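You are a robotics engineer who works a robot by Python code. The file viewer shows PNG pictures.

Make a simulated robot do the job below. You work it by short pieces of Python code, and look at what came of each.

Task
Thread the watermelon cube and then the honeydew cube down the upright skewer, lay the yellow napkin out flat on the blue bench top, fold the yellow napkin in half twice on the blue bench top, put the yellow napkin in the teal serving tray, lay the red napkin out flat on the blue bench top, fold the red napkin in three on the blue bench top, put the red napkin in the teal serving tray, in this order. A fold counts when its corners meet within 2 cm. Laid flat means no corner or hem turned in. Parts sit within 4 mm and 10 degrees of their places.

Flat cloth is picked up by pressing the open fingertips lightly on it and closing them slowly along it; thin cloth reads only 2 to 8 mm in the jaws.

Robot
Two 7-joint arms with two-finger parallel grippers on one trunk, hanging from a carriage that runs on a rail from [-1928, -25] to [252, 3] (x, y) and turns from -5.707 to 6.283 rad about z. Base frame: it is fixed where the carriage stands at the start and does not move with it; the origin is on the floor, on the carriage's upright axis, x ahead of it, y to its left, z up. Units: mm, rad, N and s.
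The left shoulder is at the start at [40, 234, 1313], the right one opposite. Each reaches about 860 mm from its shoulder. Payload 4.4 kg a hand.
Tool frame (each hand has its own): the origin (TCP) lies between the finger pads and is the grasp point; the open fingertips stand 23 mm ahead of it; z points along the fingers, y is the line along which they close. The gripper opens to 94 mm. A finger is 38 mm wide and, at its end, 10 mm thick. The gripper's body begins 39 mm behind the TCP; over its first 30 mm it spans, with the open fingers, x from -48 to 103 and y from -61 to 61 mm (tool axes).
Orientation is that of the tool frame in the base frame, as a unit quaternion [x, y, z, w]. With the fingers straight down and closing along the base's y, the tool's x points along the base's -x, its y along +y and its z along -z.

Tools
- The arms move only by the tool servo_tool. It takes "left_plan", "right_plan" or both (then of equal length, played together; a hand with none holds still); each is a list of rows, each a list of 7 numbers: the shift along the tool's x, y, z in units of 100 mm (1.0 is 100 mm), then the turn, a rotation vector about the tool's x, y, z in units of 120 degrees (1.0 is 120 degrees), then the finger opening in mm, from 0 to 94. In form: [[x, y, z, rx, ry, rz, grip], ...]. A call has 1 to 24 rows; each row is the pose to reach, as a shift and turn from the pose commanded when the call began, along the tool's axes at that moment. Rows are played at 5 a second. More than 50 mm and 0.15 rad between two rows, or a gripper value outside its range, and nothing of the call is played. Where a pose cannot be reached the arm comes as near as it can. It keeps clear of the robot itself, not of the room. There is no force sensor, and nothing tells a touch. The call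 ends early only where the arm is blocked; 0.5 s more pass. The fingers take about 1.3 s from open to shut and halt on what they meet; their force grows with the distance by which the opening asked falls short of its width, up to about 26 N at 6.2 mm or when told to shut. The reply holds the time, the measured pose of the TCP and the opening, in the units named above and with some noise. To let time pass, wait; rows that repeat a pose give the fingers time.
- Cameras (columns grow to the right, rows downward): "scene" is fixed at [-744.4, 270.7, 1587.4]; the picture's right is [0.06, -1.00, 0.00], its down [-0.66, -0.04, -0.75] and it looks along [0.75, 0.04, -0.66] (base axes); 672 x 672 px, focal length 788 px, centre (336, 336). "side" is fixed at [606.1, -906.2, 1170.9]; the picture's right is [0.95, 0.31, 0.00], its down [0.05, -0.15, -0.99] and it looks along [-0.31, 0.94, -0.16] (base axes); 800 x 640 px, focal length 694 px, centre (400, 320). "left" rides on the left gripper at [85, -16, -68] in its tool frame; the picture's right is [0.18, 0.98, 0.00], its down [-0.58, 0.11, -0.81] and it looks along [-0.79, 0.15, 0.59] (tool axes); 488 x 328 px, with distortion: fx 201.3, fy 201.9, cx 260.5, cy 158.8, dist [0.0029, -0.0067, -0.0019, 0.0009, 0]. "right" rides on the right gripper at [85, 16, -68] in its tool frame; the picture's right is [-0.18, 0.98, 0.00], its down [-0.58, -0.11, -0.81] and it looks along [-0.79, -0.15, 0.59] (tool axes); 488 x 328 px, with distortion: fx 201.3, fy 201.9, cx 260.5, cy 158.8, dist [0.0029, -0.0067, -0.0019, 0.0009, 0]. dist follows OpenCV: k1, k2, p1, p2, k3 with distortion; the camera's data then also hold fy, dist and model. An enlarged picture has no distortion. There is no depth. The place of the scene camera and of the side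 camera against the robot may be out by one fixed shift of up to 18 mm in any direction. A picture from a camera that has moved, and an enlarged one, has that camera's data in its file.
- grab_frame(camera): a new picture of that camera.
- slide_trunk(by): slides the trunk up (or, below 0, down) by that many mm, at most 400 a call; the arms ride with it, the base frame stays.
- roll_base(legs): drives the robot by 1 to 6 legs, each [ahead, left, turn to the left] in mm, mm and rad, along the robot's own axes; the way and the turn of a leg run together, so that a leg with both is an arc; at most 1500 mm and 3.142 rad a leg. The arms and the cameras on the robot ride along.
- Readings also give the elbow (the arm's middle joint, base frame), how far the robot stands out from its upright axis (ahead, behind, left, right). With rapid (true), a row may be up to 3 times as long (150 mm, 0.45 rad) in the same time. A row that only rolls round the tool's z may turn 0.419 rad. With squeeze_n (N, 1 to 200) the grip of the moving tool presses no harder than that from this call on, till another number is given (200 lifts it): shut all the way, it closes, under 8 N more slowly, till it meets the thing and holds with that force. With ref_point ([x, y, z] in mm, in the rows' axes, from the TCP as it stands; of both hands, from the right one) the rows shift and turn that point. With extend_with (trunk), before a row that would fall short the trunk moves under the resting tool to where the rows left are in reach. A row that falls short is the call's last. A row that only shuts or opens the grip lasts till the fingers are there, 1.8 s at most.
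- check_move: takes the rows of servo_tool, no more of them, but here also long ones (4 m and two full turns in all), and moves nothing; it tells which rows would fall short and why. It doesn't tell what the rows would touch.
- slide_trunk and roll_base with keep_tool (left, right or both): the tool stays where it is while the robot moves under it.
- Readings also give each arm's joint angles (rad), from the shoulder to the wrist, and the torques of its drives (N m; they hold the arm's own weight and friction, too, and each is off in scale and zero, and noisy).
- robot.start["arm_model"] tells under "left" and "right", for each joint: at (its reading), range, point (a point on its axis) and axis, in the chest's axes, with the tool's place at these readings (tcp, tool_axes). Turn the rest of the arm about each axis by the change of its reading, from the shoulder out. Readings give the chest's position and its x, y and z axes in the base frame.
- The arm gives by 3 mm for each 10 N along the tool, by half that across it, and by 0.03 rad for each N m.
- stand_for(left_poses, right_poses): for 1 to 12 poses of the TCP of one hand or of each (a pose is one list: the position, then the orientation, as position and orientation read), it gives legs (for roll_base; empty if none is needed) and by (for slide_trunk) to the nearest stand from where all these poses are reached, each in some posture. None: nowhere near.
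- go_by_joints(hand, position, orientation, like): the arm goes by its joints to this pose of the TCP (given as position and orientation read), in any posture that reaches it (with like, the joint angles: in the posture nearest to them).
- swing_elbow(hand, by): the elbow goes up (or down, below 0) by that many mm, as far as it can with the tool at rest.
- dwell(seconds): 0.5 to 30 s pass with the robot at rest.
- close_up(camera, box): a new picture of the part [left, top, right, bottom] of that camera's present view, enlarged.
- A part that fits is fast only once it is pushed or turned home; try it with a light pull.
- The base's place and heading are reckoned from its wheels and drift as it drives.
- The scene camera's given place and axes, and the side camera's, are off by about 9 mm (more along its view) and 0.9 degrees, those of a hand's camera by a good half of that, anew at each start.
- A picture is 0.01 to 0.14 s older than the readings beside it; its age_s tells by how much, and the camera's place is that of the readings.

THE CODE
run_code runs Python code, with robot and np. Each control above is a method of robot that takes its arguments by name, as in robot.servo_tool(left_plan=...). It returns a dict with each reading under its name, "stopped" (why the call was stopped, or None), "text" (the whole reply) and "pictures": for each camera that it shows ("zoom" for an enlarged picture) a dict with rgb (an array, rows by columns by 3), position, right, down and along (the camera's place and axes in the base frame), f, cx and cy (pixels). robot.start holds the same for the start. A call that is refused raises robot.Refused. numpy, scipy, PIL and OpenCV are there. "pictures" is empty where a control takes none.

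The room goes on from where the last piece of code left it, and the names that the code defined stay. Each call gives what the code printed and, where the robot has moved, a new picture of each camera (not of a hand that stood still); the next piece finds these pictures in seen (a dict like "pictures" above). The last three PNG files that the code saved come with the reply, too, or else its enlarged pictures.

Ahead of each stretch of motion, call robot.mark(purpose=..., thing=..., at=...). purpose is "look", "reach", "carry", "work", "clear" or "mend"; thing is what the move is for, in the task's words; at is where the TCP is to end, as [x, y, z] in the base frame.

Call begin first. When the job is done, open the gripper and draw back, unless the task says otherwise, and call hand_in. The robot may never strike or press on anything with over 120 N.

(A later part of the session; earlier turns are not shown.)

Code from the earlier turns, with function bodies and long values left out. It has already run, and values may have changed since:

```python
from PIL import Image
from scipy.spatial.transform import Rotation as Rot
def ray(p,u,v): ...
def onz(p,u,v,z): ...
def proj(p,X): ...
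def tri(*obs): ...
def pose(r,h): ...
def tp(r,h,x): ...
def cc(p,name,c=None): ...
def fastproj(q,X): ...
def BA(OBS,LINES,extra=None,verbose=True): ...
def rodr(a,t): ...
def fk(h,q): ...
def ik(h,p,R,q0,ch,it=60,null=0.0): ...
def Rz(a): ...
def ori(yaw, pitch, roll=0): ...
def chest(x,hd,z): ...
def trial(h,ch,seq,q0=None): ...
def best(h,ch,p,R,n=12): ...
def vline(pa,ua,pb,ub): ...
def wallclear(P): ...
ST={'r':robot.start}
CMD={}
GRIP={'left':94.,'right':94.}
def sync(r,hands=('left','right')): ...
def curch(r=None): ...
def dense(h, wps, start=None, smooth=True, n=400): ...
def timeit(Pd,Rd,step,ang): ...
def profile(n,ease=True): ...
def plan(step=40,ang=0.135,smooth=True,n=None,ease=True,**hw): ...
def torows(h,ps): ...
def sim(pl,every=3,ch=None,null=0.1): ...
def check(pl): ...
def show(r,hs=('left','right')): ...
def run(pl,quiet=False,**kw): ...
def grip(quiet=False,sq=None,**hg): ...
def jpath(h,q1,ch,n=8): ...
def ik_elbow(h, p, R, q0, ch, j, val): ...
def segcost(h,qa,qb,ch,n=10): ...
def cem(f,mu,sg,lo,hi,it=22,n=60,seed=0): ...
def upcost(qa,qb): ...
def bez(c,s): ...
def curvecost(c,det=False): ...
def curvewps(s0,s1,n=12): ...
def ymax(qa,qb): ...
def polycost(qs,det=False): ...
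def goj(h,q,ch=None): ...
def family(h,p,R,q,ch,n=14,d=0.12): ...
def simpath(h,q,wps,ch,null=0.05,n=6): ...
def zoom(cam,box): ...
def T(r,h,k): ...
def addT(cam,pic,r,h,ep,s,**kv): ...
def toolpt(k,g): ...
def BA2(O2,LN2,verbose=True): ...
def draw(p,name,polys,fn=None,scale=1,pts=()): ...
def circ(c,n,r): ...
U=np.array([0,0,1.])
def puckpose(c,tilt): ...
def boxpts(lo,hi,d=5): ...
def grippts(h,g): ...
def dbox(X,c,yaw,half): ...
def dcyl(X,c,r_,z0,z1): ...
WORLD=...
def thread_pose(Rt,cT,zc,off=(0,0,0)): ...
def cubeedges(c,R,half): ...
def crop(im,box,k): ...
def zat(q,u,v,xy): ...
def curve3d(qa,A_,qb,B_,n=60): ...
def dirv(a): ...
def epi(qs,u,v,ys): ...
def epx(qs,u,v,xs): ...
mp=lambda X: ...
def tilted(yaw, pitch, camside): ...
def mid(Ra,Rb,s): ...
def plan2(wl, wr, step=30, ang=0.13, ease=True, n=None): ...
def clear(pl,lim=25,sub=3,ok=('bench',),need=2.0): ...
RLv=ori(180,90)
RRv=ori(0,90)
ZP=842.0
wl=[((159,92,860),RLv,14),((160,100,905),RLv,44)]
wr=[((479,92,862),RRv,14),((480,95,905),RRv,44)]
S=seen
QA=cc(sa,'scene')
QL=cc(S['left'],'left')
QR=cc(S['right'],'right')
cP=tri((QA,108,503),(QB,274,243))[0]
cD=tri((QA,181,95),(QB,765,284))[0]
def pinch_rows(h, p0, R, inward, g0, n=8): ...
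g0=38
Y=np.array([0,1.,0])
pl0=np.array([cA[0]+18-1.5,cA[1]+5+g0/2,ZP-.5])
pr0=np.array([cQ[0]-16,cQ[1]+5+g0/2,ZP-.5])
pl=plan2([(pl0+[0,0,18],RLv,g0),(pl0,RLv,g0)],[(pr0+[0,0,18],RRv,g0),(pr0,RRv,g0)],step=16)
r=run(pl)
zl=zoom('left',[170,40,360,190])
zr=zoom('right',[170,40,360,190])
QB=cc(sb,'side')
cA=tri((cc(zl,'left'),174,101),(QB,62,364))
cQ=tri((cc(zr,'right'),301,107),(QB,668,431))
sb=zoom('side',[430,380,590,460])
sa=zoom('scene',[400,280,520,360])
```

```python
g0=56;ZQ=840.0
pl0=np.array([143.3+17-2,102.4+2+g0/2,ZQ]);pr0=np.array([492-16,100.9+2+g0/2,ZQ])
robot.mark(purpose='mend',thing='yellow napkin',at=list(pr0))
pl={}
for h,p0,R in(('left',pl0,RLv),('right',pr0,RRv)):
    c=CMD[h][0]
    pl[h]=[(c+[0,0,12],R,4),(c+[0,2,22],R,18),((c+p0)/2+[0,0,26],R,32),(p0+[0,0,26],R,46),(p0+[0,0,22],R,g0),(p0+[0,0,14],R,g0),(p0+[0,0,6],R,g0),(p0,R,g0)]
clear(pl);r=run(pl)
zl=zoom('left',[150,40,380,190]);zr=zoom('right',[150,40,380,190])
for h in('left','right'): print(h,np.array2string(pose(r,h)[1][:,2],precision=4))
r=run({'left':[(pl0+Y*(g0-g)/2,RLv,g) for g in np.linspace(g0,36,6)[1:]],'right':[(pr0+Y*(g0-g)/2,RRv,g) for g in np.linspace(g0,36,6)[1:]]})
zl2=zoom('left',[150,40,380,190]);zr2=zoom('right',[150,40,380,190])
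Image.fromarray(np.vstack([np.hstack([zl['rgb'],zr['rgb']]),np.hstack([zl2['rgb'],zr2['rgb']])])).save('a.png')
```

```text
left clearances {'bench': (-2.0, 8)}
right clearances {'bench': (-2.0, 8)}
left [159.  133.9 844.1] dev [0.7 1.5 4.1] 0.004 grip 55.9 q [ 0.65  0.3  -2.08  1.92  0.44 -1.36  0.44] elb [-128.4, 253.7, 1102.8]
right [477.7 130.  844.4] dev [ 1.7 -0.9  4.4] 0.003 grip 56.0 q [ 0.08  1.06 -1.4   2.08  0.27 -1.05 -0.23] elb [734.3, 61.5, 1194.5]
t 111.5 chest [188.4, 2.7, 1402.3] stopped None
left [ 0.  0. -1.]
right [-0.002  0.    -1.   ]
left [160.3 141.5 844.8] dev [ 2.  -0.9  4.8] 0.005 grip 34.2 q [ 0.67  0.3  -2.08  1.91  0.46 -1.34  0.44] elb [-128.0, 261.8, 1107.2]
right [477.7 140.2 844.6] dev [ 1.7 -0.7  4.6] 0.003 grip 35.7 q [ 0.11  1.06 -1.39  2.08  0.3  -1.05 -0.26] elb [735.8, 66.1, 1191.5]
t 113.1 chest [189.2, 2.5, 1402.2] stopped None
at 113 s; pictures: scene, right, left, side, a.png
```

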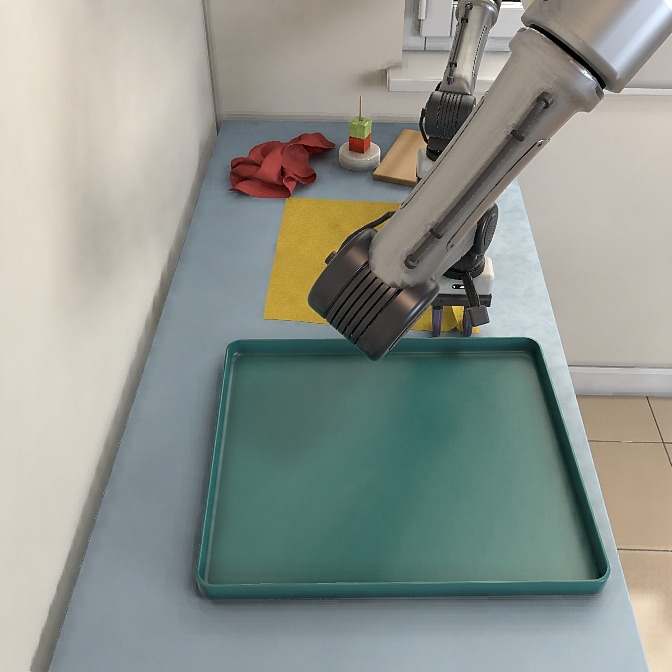

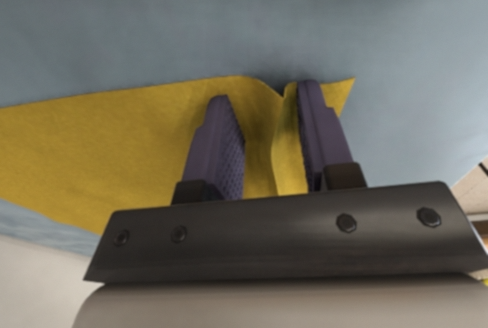

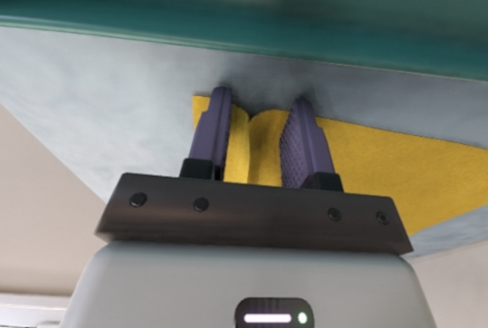

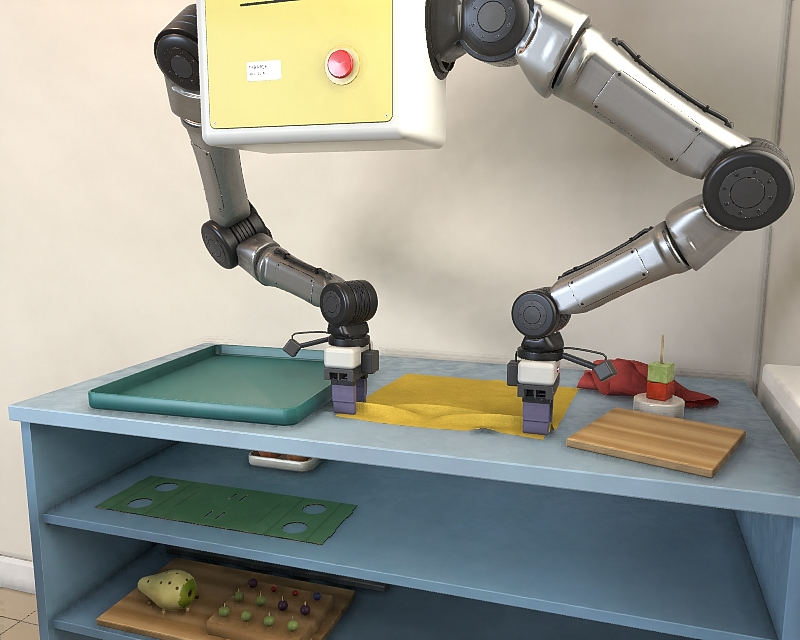

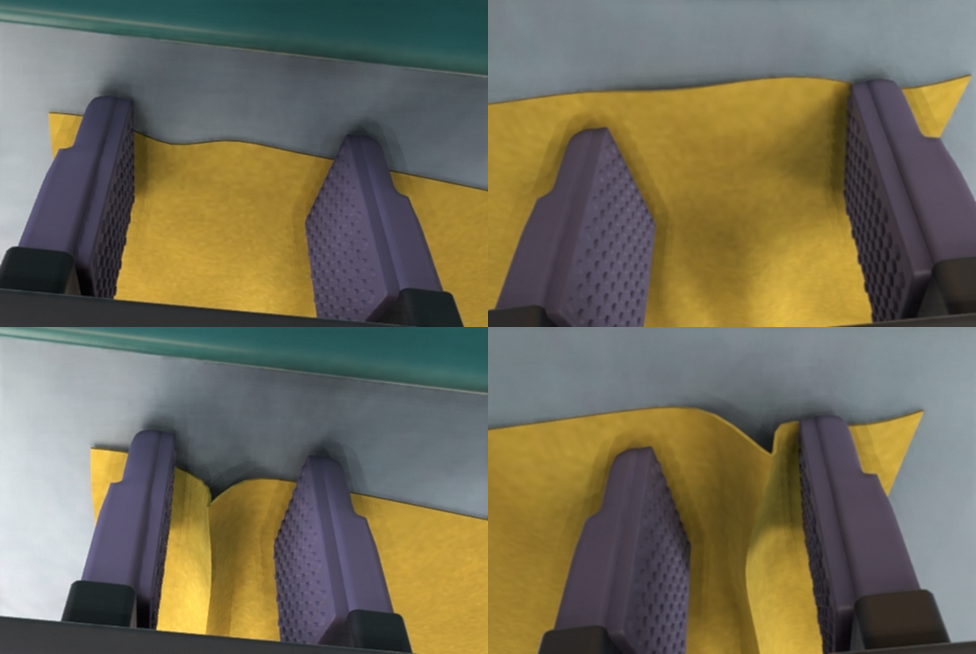

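```python
gs=list(np.linspace(36,4,8)[1:])
r=run({'left':[(pl0+Y*(g0-g)/2,RLv,g) for g in gs]+[(pl0+Y*26,RLv,0)],'right':[(pr0+Y*(g0-g)/2,RRv,g) for g in gs]+[(pr0+Y*26,RRv,0)]})
zl=zoom('left',[150,40,380,190]);zr=zoom('right',[150,40,380,190]);sb=zoom('side',[310,320,590,480])
```

```text
left [161.5 158.3 844. ] dev [ 3.2 -0.1  4. ] 0.008 grip 2.3 q [ 0.7   0.3  -2.06  1.9   0.49 -1.32  0.41] elb [-127.6, 265.3, 1113.6]
right [475.3 156.6 843.7] dev [-0.7 -0.3  3.7] 0.008 grip 3.2 q [ 0.14  1.04 -1.38  2.06  0.35 -1.07 -0.29] elb [732.8, 72.9, 1188.0]
t 119.6 chest [189.2, 2.2, 1402.2] stopped None
at 120 s; pictures: scene, right, left, side, 232_zoom.png, 233_zoom.png, 234_zoom.png
```

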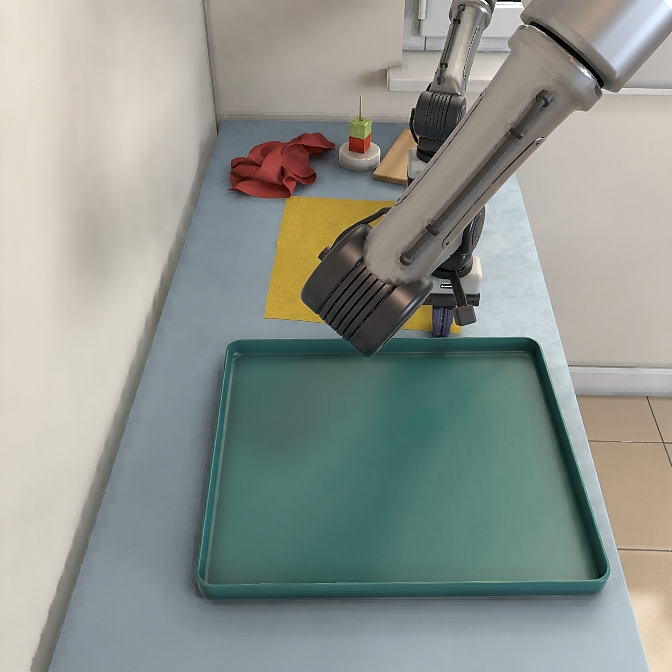

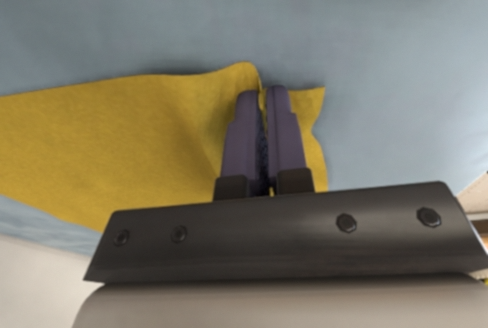

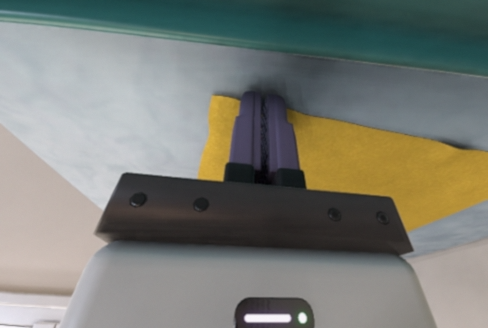

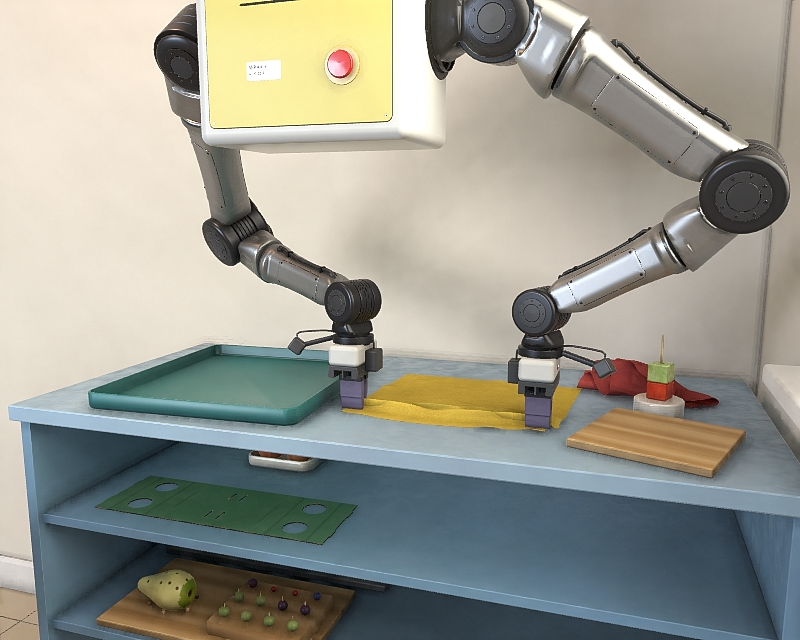

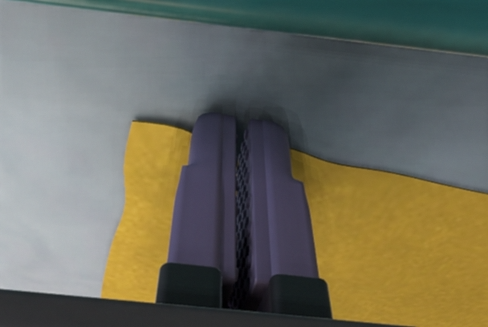

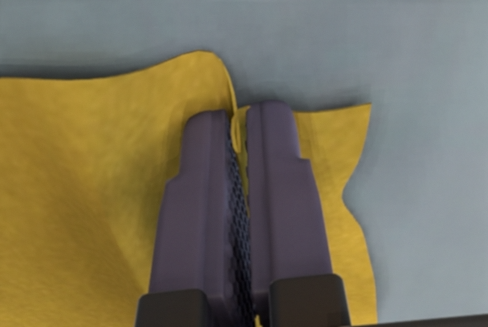

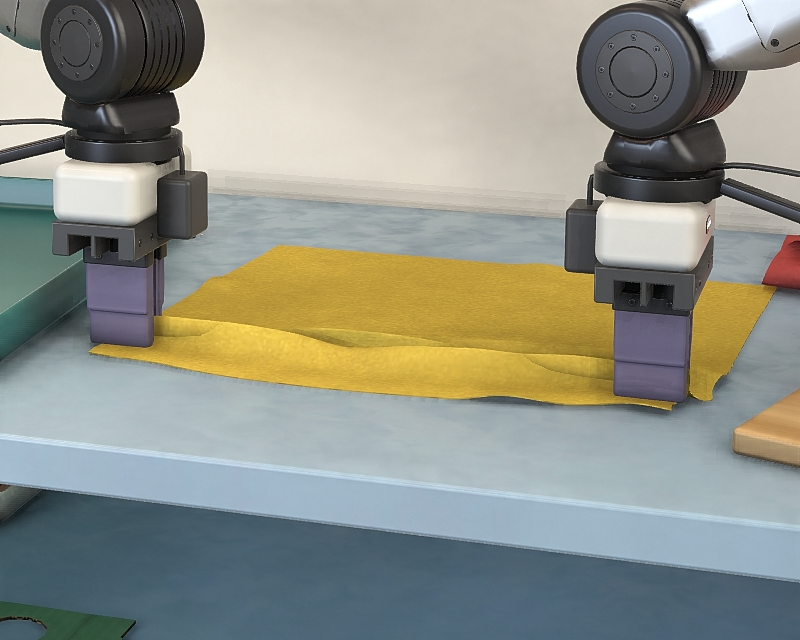

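```python
sa=zoom('scene',[240,175,340,335]);QA=cc(sa,'scene');QB=cc(sb,'side')
print('far corners',onz(QB,276,245,820.3),onz(QB,776,287,820.3))
def Rax(a,deg): return Rot.from_rotvec(np.radians(deg)*np.array(a,float)).as_matrix()
def foldwps(t0,t1,R0_,tilt,H,n=10,yaw=0):
    # fingertip path from t0 to t1 over a rounded peak of height H; fingers end up pointing back by tilt
    d=np.array(t1,float)-t0;d[2]=0;d/=np.linalg.norm(d);out=[]
    for s in np.linspace(0,1,n+1)[1:]:
        u_=0.5*(s+(1-np.cos(np.pi*s))/2);hh=0.45*(1-abs(2*u_-1))+0.55*np.sin(np.pi*s)
        R=Rz(yaw*s)@Rax(np.cross(U,d),tilt*s**1.3)@R0_
        out.append((np.array(t0)*(1-u_)+u_*np.array(t1)+H*hh*U-23*R[:,2],R,0))
    return out
wl=foldwps(np.array([159.5,158.3,821]),[176,350,834],RLv,35,88);wr=foldwps(np.array([476,156.6,821]),[494,347,834],RRv,35,88)
print(wl[-1][0],wl[-1][1][:,2])
pl=plan2(wl,wr,step=20);clear(pl);check(pl)
robot.mark(purpose='work',thing='yellow napkin',at=list(wr[-1][0]))
r=run(pl)
zl=zoom('left',[60,20,460,200]);zr=zoom('right',[60,20,460,200]);sb=zoom('side',[350,300,620,450])
```

```text
far corners [169.3 420.4 820.3] [522.4 419.9 820.3]
[177.1 363.1 852.8] [-0.  -0.6 -0.8]
left clearances {'bench': (1.2, 1)}
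right clearances {'bench': (1.2, 1)}
every row is in reach
left [178.4 363.7 853.5] dev [1.3 0.6 0.7] 0.006 grip 2.3 q [ 0.87  0.13 -1.74  1.1   1.55 -1.41 -0.57] elb [-61.3, 328.1, 1156.0]
right [495.4 361.5 854.6] dev [0.2 1.4 1.8] 0.003 grip 2.3 q [ 0.61  0.72 -1.26  1.33  1.34 -1.54 -1.03] elb [651.3, 217.1, 1160.7]
t 123.3 chest [188.9, 2.4, 1401.8] stopped None
at 123 s; pictures: scene, right, left, side, 239_zoom.png, 240_zoom.png, 241_zoom.png
```

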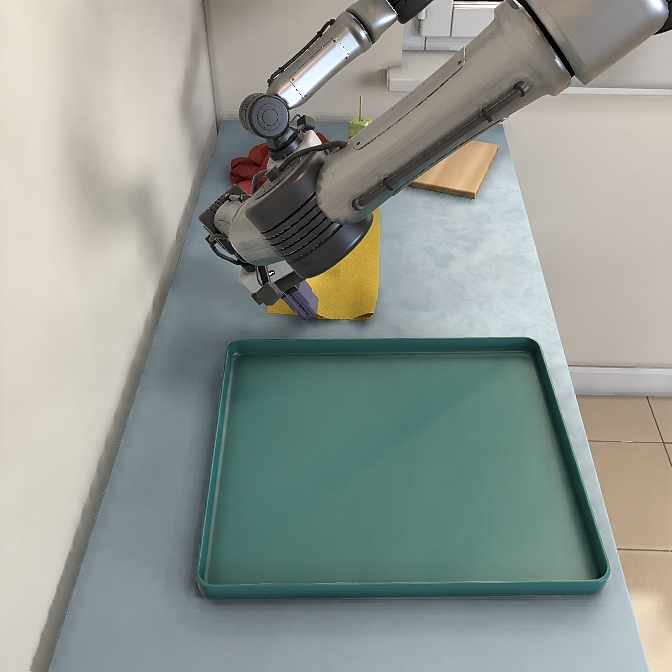

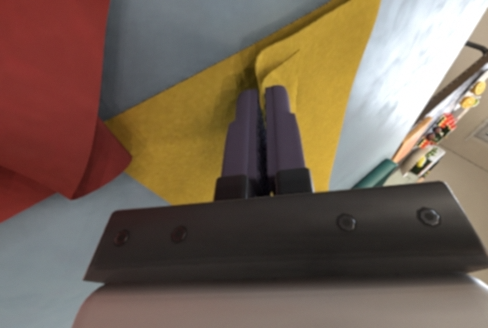

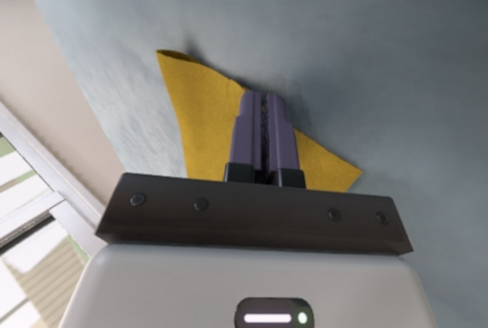

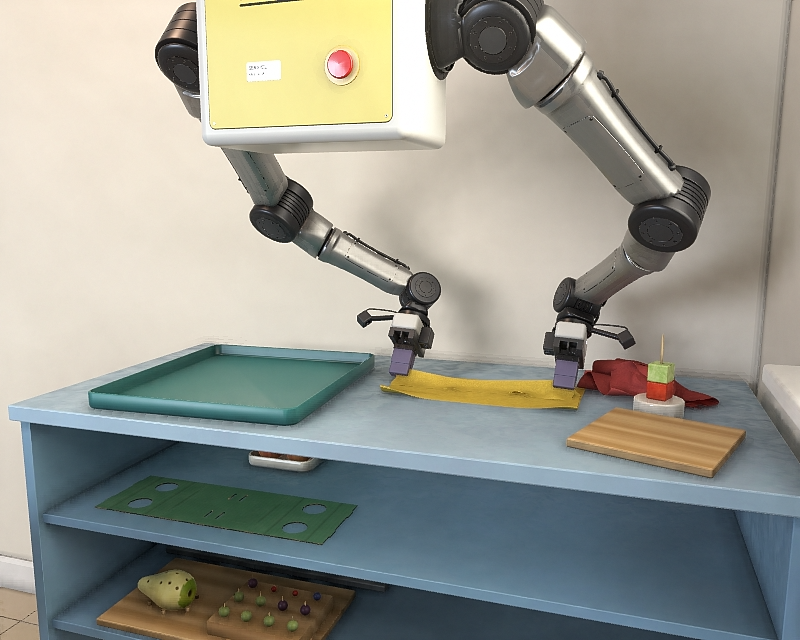

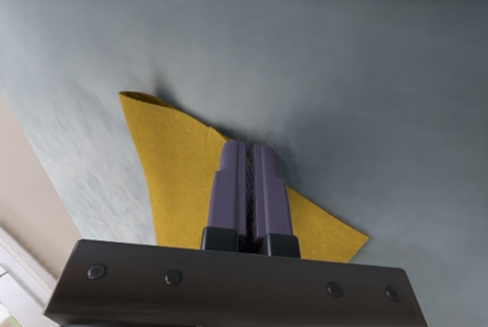

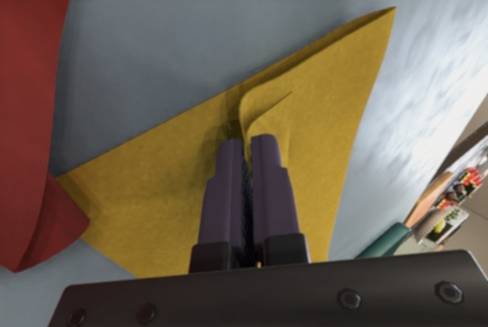

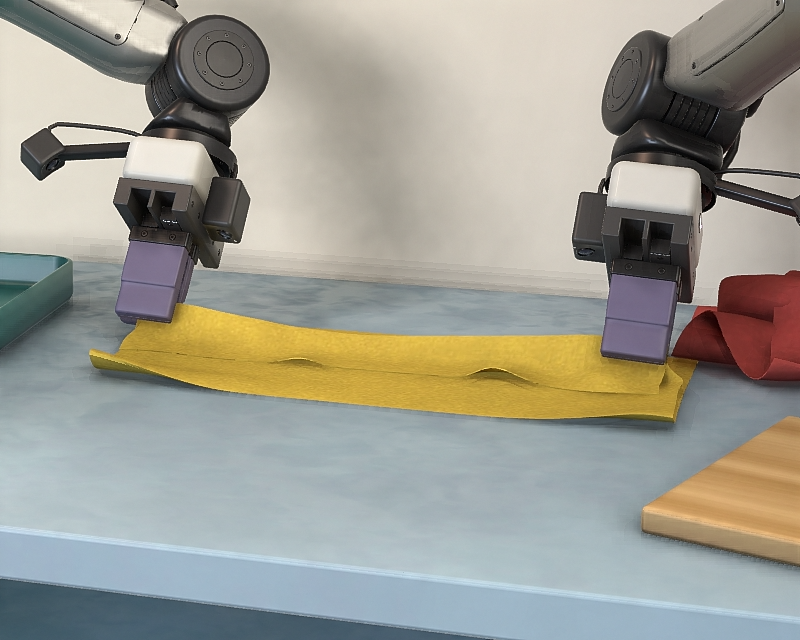

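```python
z0=zoom('right',[215,35,325,145])
r=run({h:[(CMD[h][0]+[0,0,2],CMD[h][1],14)] for h in('left','right')})
z1_=zoom('right',[215,35,325,145]);z2_=zoom('left',[200,45,320,145]);sa=zoom('scene',[255,255,385,335])
Image.fromarray(np.hstack([z0['rgb'],z1_['rgb']])).save('a.png');Image.fromarray(z2_['rgb']).save('b.png');Image.fromarray(sa['rgb']).save('c.png')
```

```text
left [177.9 363.1 854.4] dev [ 0.8 -0.  -0.4] 0.005 grip 14.2 q [ 0.87  0.14 -1.74  1.11  1.55 -1.41 -0.57] elb [-60.9, 328.6, 1157.3]
right [495.5 360.7 855.6] dev [0.3 0.6 0.8] 0.003 grip 14.5 q [ 0.61  0.73 -1.26  1.33  1.34 -1.55 -1.03] elb [654.2, 216.0, 1159.6]
t 124.0 chest [188.9, 2.4, 1401.8] stopped None
at 124 s; pictures: scene, right, left, side, a.png, b.png, c.png
```

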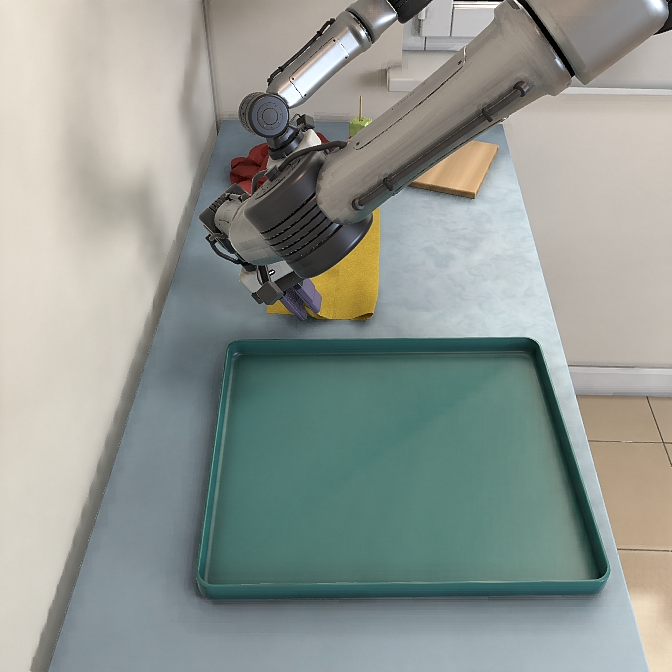

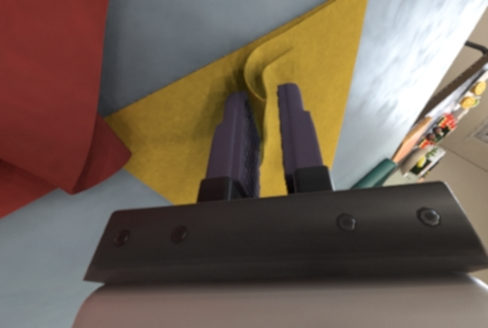

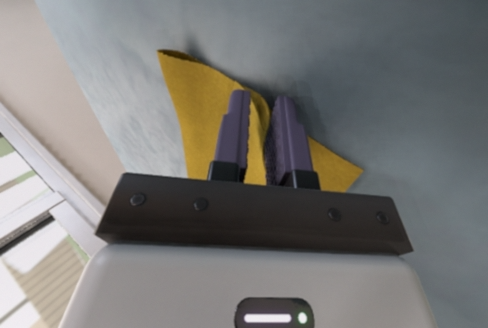

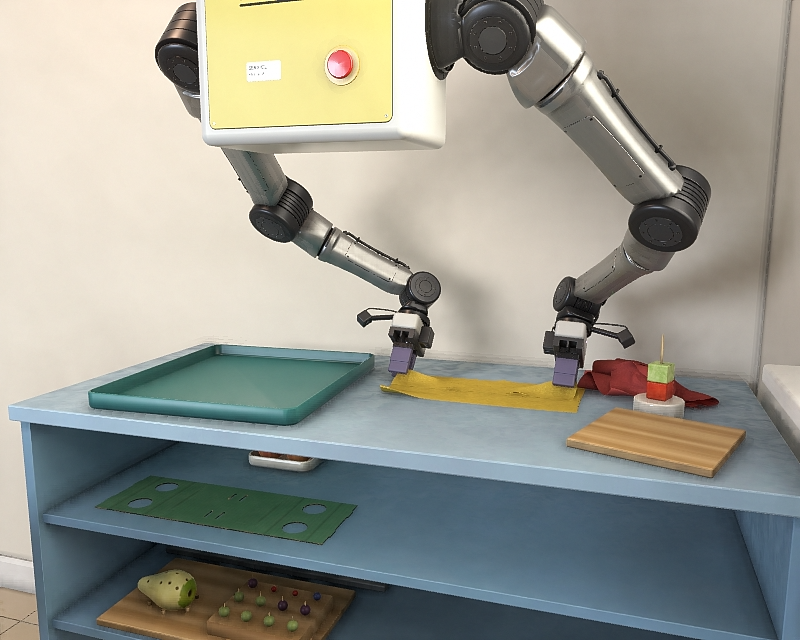

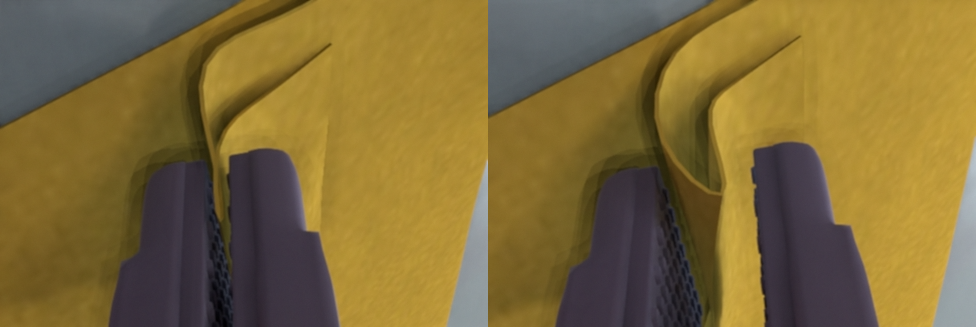

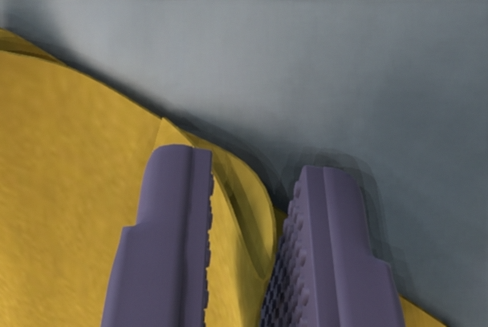

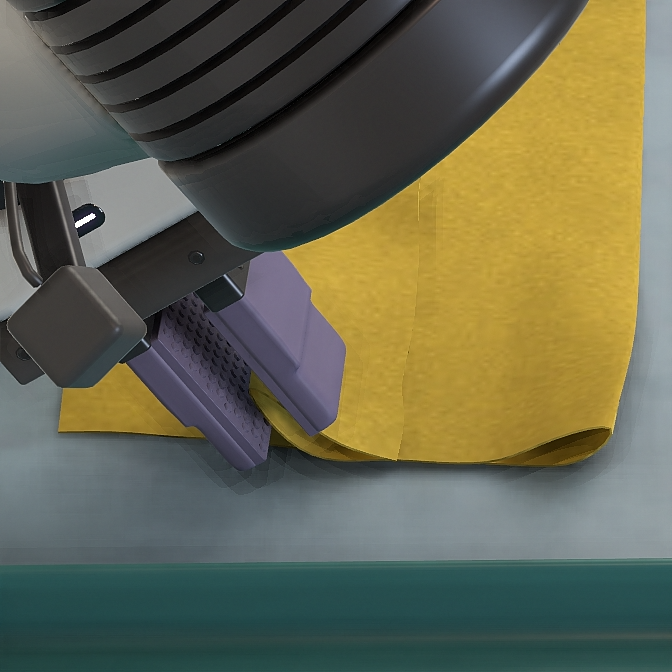

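```python
from PIL import Image
for c in ['scene','side','left','right']:
    r=robot.grab_frame(camera=c)
    Image.fromarray(r['pictures'][c]['rgb']).save(f'/tmp/cur_{c}.png')
print(r['text'][:1500])
```

```text
taken
at 124 s; pictures: cur_side.png, cur_left.png, cur_right.png
```

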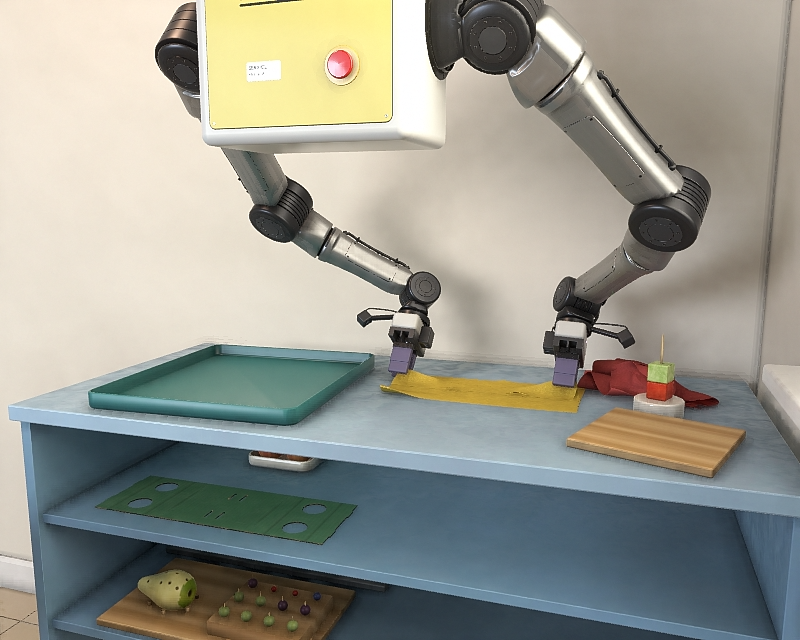

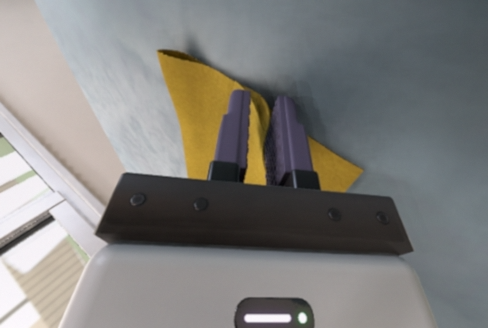

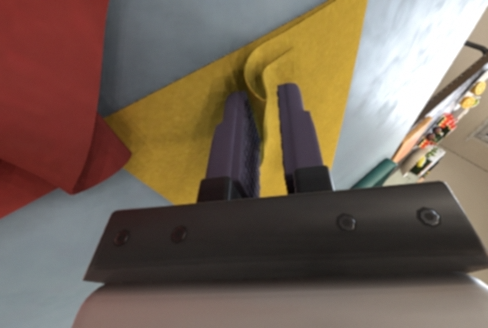

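```python
zs=zoom('side',[365,310,605,450]);Image.fromarray(zs['rgb']).save('/tmp/a.png')
zl=zoom('left',[140,20,380,200]);Image.fromarray(zl['rgb']).save('/tmp/b.png')
zr=zoom('right',[150,0,390,200]);Image.fromarray(zr['rgb']).save('/tmp/c.png')
```

```text
at 124 s; pictures: a.png, b.png, c.png
```

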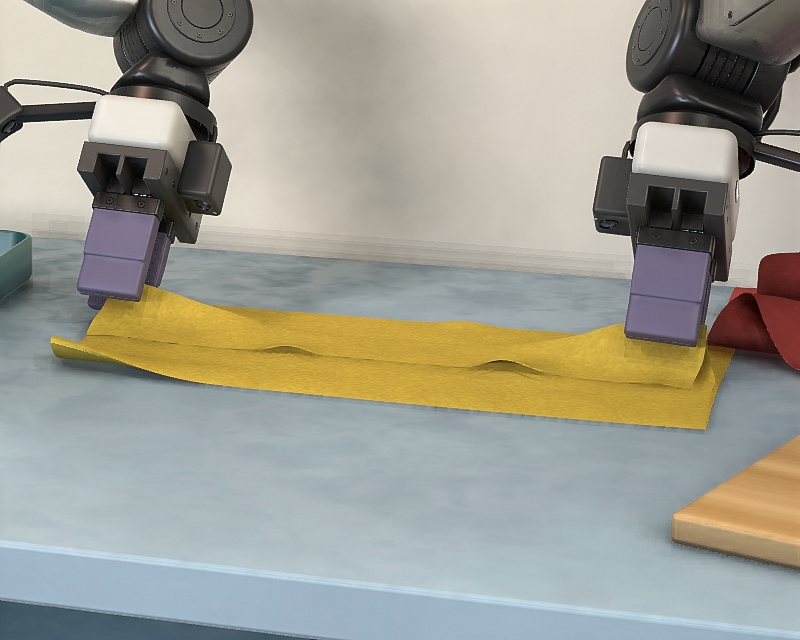

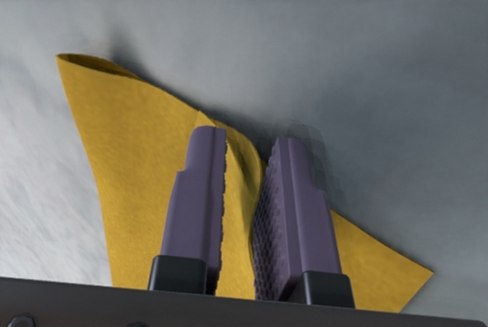

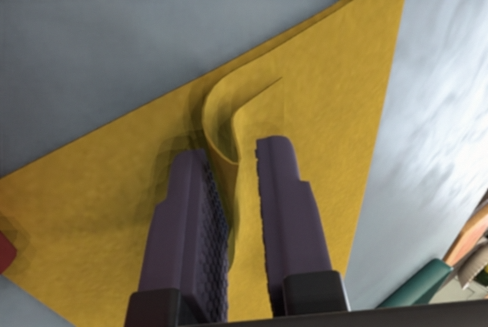

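View /tmp/cur_scene.png

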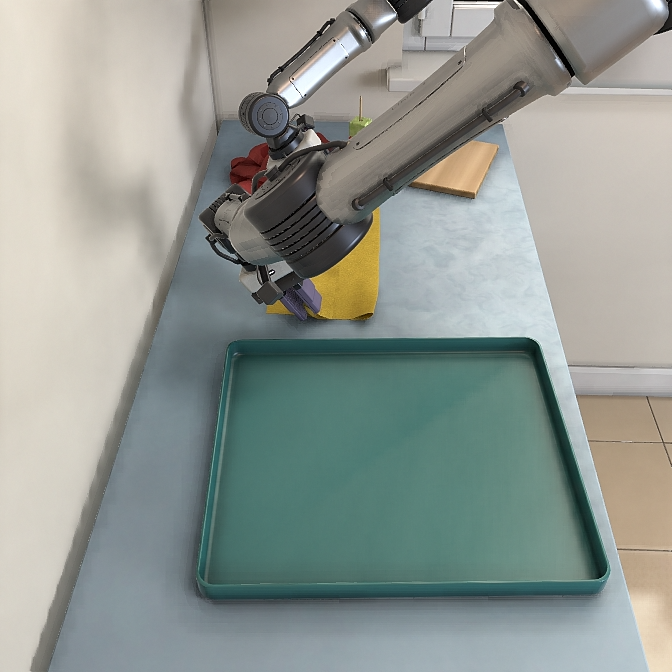

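```python
qs=cc(zs,'side');ql=cc(zl,'left');qr=cc(zr,'right')
print('R corner',tri((qs,696,387),(qr,280,77)))
print('L corner',tri((qs,86,334),(ql,199,111)))
print('L fold end',tri((qs,51,339),(ql,56,55)))
for u,v in [(86,334),(150,342),(230,350),(330,356),(460,367),(560,375),(640,383),(696,387)]:
    print([onz(qs,u,v,z).round(0) for z in (823,826)])
print('P',onz(ql,434,272,820.3))
for h in ['left','right']: print(h,CMD[h][0],pose(ST['r'],h)[0],GRIP[h])
z1=zoom('side',[375,355,445,405]);z2=zoom('side',[530,370,600,420])
Image.fromarray(z1['rgb']).save('/tmp/a.png');Image.fromarray(z2['rgb']).save('/tmp/b.png')
print(WORLD.keys())
```

```text
R corner (array([516. , 316.4, 824.7]), array([0.7, 0.7]))
L corner (array([170.4, 318.1, 822.9]), array([0.4, 0.4]))
L fold end (array([172.3, 254.6, 835.7]), array([0.5, 0.5]))
[array([171., 318., 823.]), array([175., 307., 826.])]
[array([211., 313., 823.]), array([215., 303., 826.])]
[array([260., 312., 823.]), array([263., 301., 826.])]
[array([316., 318., 823.]), array([319., 307., 826.])]
[array([389., 319., 823.]), array([391., 308., 826.])]
[array([444., 321., 823.]), array([445., 310., 826.])]
[array([487., 319., 823.]), array([488., 308., 826.])]
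[array([516., 321., 823.]), array([517., 310., 826.])]
P [180.7 420.  820.3]
left [177.1 363.1 854.8] [177.9 363.1 854.4] 14.0
right [495.2 360.1 854.8] [495.5 360.7 855.6] 14.0
dict_keys(['bench', 'wallx', 'wally', 'sill', 'skewer', 'puck', 'board', 'red', 'green', 'tray'])
at 124 s; pictures: a.png, b.png
```

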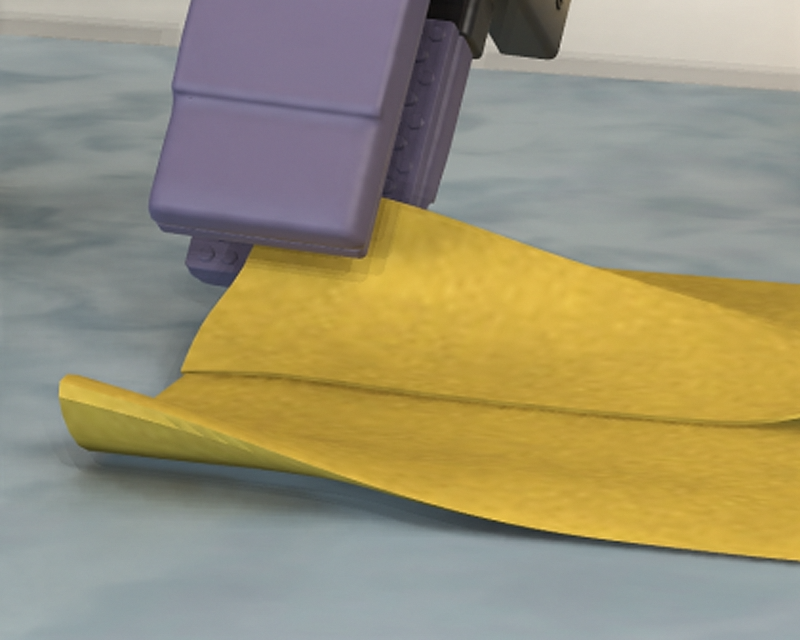

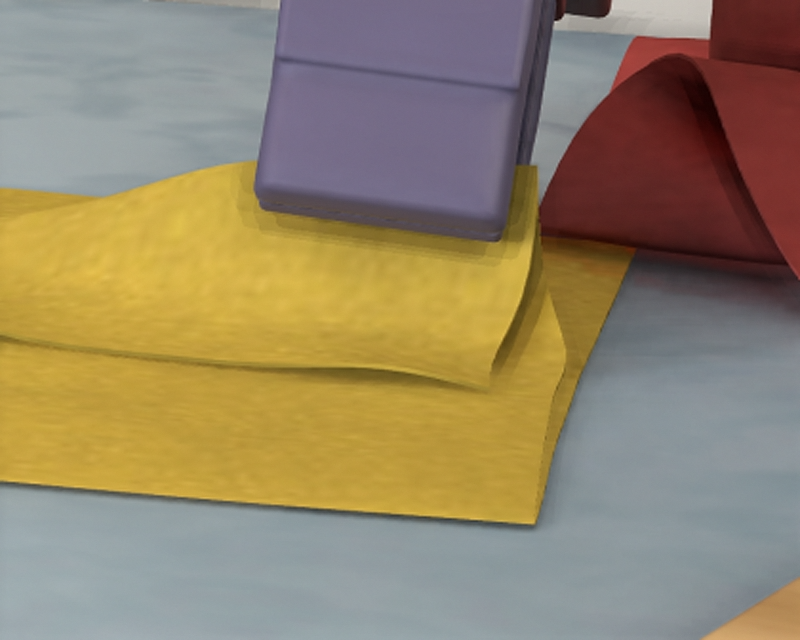

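```python
Xv=np.array([1.,0,0])
def edge_pose(R0_,tilt,g,E):
    # tool tilted forward (+y) by tilt; near finger's outer tip edge at E
    R=Rax(Xv,tilt)@R0_; z=R[:,2]; y=R[:,1]*np.sign(R[:,1][1])
    return np.array(E,float)-23*z+(g/2+10)*y,R,g
print(edge_pose(RRv,15,40,[492,323,820])[1][:,2])
def edge_now(h):
    p,R=CMD[h];y=R[:,1]*np.sign(R[:,1][1]);return p+23*R[:,2]-(GRIP[h]/2+10)*y
print(edge_now('left'),edge_now('right'))
wl=[edge_pose(RLv,-12,24,[183,329,837]),edge_pose(RLv,10,38,[190,322,830]),edge_pose(RLv,15,40,[191,321.5,820])]
wr=[edge_pose(RRv,-12,24,[494,328,837]),edge_pose(RRv,10,38,[492,323,830]),edge_pose(RRv,15,40,[492,322.5,820])]
pl=plan2(wl,wr,step=14,ang=0.12)
print(len(pl['left']));clear(pl);print(check(pl))
```

```text
[ 0.   0.3 -1. ]
[176.3 336.1 845.7] [494.3 333.  845.7]
9
left clearances {'bench': (1.0, 9)}
right clearances {'bench': (1.0, 9)}
every row is in reach
None
at 124 s; pictures: scene, side
```

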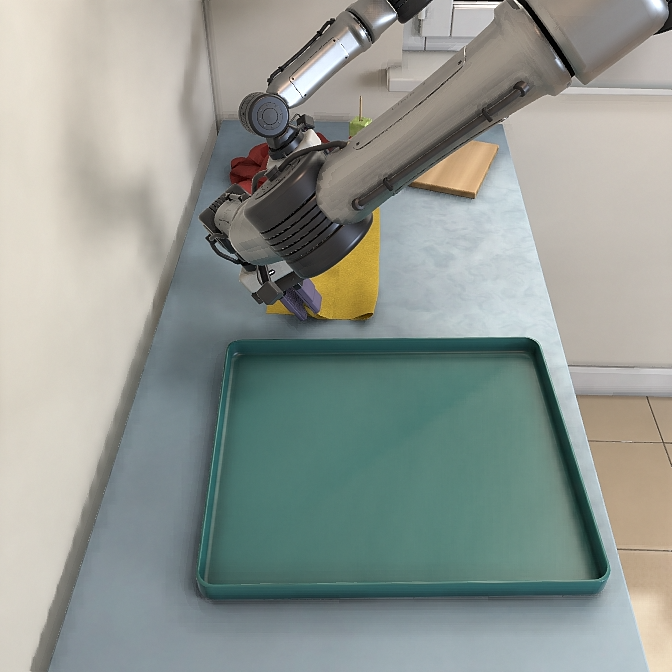

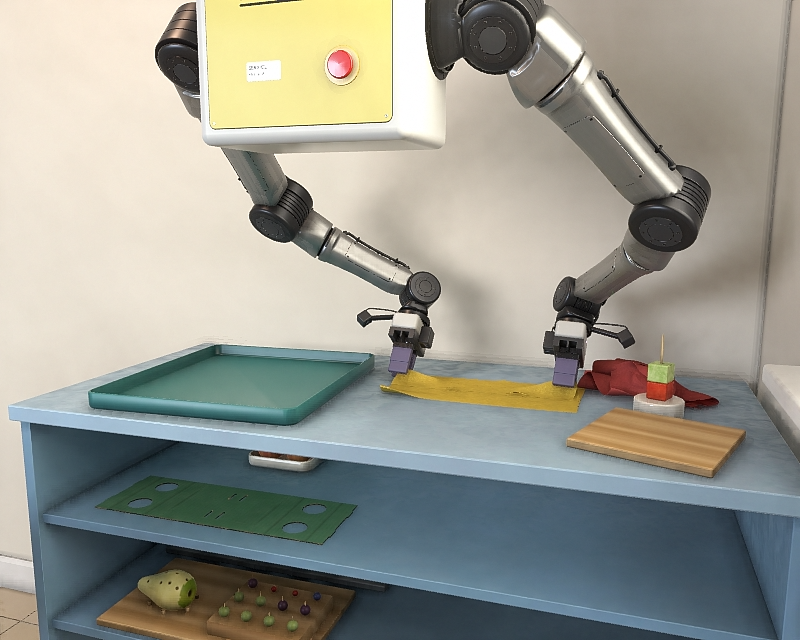

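```python
wl=[edge_pose(RLv,-12,24,[183,329,838]),edge_pose(RLv,15,40,[191,321.5,831])]
wr=[edge_pose(RRv,-12,24,[494,328,838]),edge_pose(RRv,15,40,[492,322.5,831])]
pl=plan2(wl,wr,step=14,ang=0.125);clear(pl)
robot.mark(purpose='mend',thing='yellow napkin, turned-back hem',at=list(map(float,wr[-1][0])))
r=run(pl)
def looks(box=[365,310,605,450],lb=[140,20,380,200],rb=[150,0,390,200]):
    global zs,zl,zr,qs,ql,qr
    zs=zoom('side',box);zl=zoom('left',lb);zr=zoom('right',rb)
    qs=cc(zs,'side');ql=cc(zl,'left');qr=cc(zr,'right')
    for z,n in[(zs,'a'),(zl,'b'),(zr,'c')]: Image.fromarray(z['rgb']).save(f'/tmp/{n}.png')
looks()
```

```text
left clearances {'bench': (6.2, 1)}
right clearances {'bench': (6.1, 1)}
left [193.7 343.8 861.1] dev [ 2.7 -0.7  0.1] 0.008 grip 40.4 q [ 0.89  0.24 -1.96  1.67  0.53 -1.24  0.26] elb [-104.1, 323.5, 1160.2]
right [490.8 345.6 861.6] dev [-1.2  0.1  0.6] 0.005 grip 40.5 q [ 0.36  0.97 -1.25  1.86  0.45 -0.98 -0.46] elb [718.1, 130.0, 1183.0]
t 126.8 chest [189.9, 1.7, 1400.6] stopped None
at 127 s; pictures: scene, right, left, side, a.png, b.png, c.png
```

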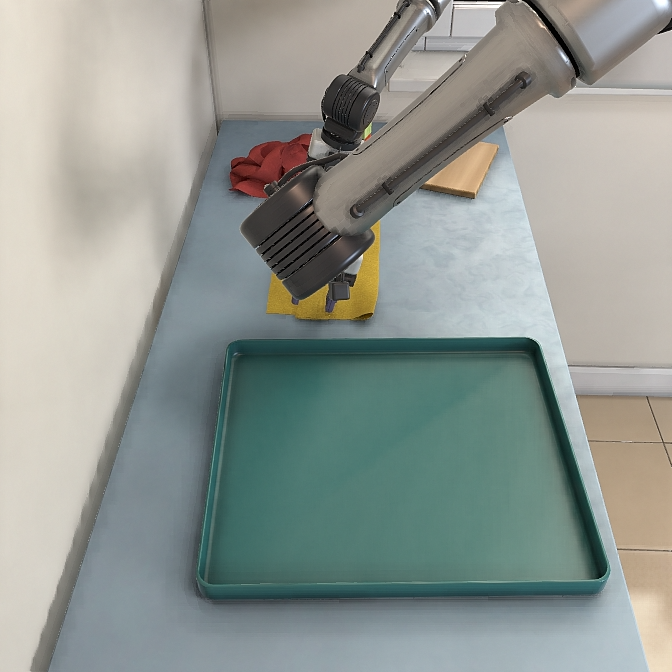

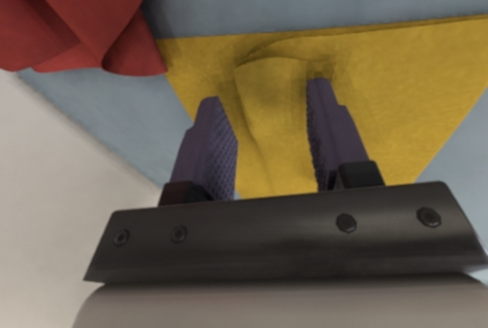

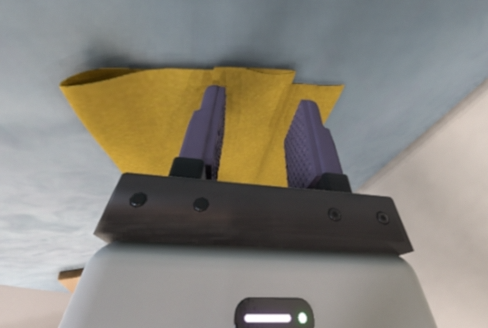

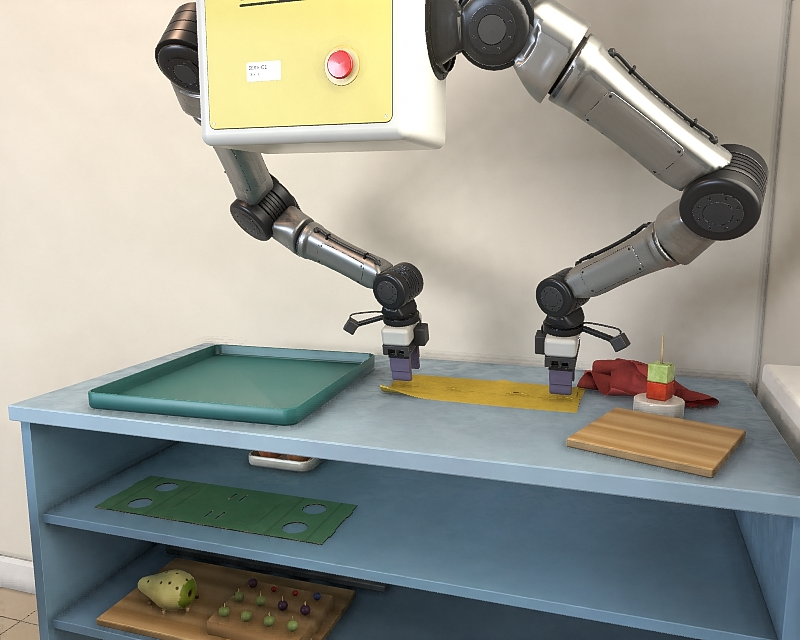

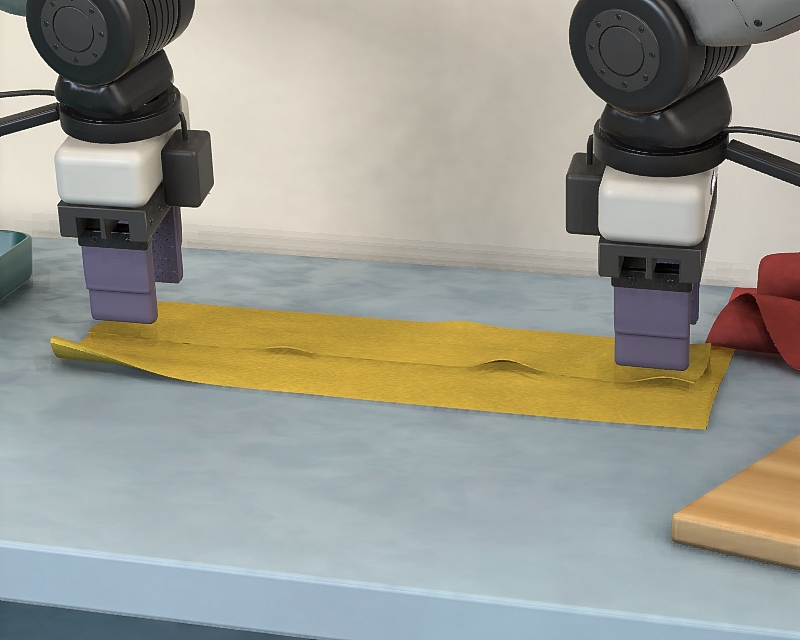

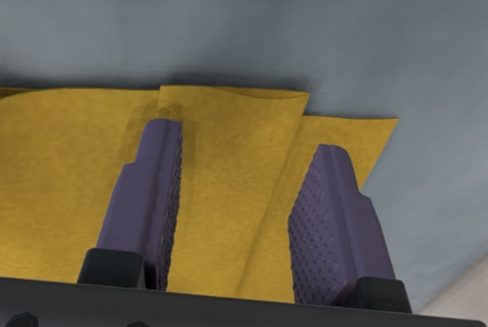

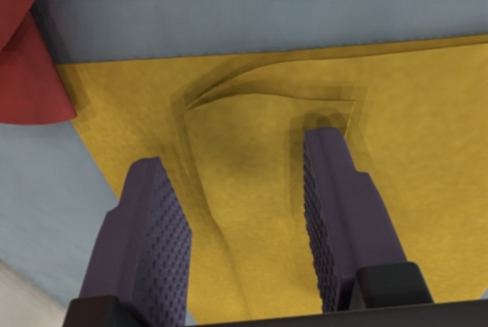

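```python
print('R corner',tri((qs,694,382),(qr,354,101)))
print('L corner',tri((qs,85,333),(ql,160,86)))
print('R apex',tri((qs,711,344),(qr,186,111)))
print('L apex',onz(ql,308,94,826),onz(ql,308,94,823))
print('P',onz(ql,398,118,820.3),'D',onz(qr,55,65,820.3), onz(qs,735,348,820.3))
print('R hem',onz(qr,345,140,823),onz(qr,345,140,825),' L hem',onz(ql,157,118,823))
print([ (h,edge_now(h)) for h in CMD])
```

```text
R corner (array([514.2, 317.8, 827.3]), array([1.3, 1.3]))
L corner (array([168.3, 322.9, 822.2]), array([0.2, 0.2]))
R apex (array([518.9, 365. , 836.9]), array([1.2, 1.2]))
L apex [167.2 371.  826. ] [169.1 372.8 823. ]
P [180.5 418.8 820.3] D [526.9 418.7 820.3] [529.4 422.9 820.3]
R hem [496.8 319.2 823. ] [498.2 319.2 825. ]  L hem [178.7 321.7 823. ]
[('left', array([191. , 321.5, 831. ])), ('right', array([492. , 322.5, 831. ]))]
at 127 s; pictures: none, as the robot has not moved
```

```python
wl=[edge_pose(RLv,15,40,[190,326,824]),edge_pose(RLv,15,40,[190,326.5,820]),edge_pose(RLv,15,40,[191,332,819.7]),edge_pose(RLv,15,40,[195,370,819.7])]
wr=[edge_pose(RRv,15,40,[486,322.5,824.5]),edge_pose(RRv,15,40,[486,322.5,820]),edge_pose(RRv,15,40,[487,328,819.7]),edge_pose(RRv,15,40,[492,367,819.7])]
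pl=plan2(wl,wr,step=9,ang=0.125);clear(pl);print(len(pl['left']))
robot.mark(purpose='mend',thing='yellow napkin, turned-back hem',at=list(map(float,wr[-1][0])))
r=run(pl);looks()
```

```text
left clearances {'bench': (0.7, 3)}
right clearances {'bench': (0.7, 3)}
8
left [198.2 392.7 852.1] dev [ 3.2 -0.3  2.4] 0.01 grip 40.4 q [ 0.93  0.2  -1.94  1.51  0.61 -1.14  0.15] elb [-89.0, 335.4, 1168.4]
right [492.8 389.3 852.1] dev [ 0.8 -0.7  2.4] 0.007 grip 40.3 q [ 0.44  0.9  -1.25  1.73  0.53 -0.96 -0.56] elb [699.3, 156.7, 1175.1]
t 128.8 chest [190.1, 1.7, 1400.8] stopped None
at 129 s; pictures: scene, right, left, side, a.png, b.png, c.png
```

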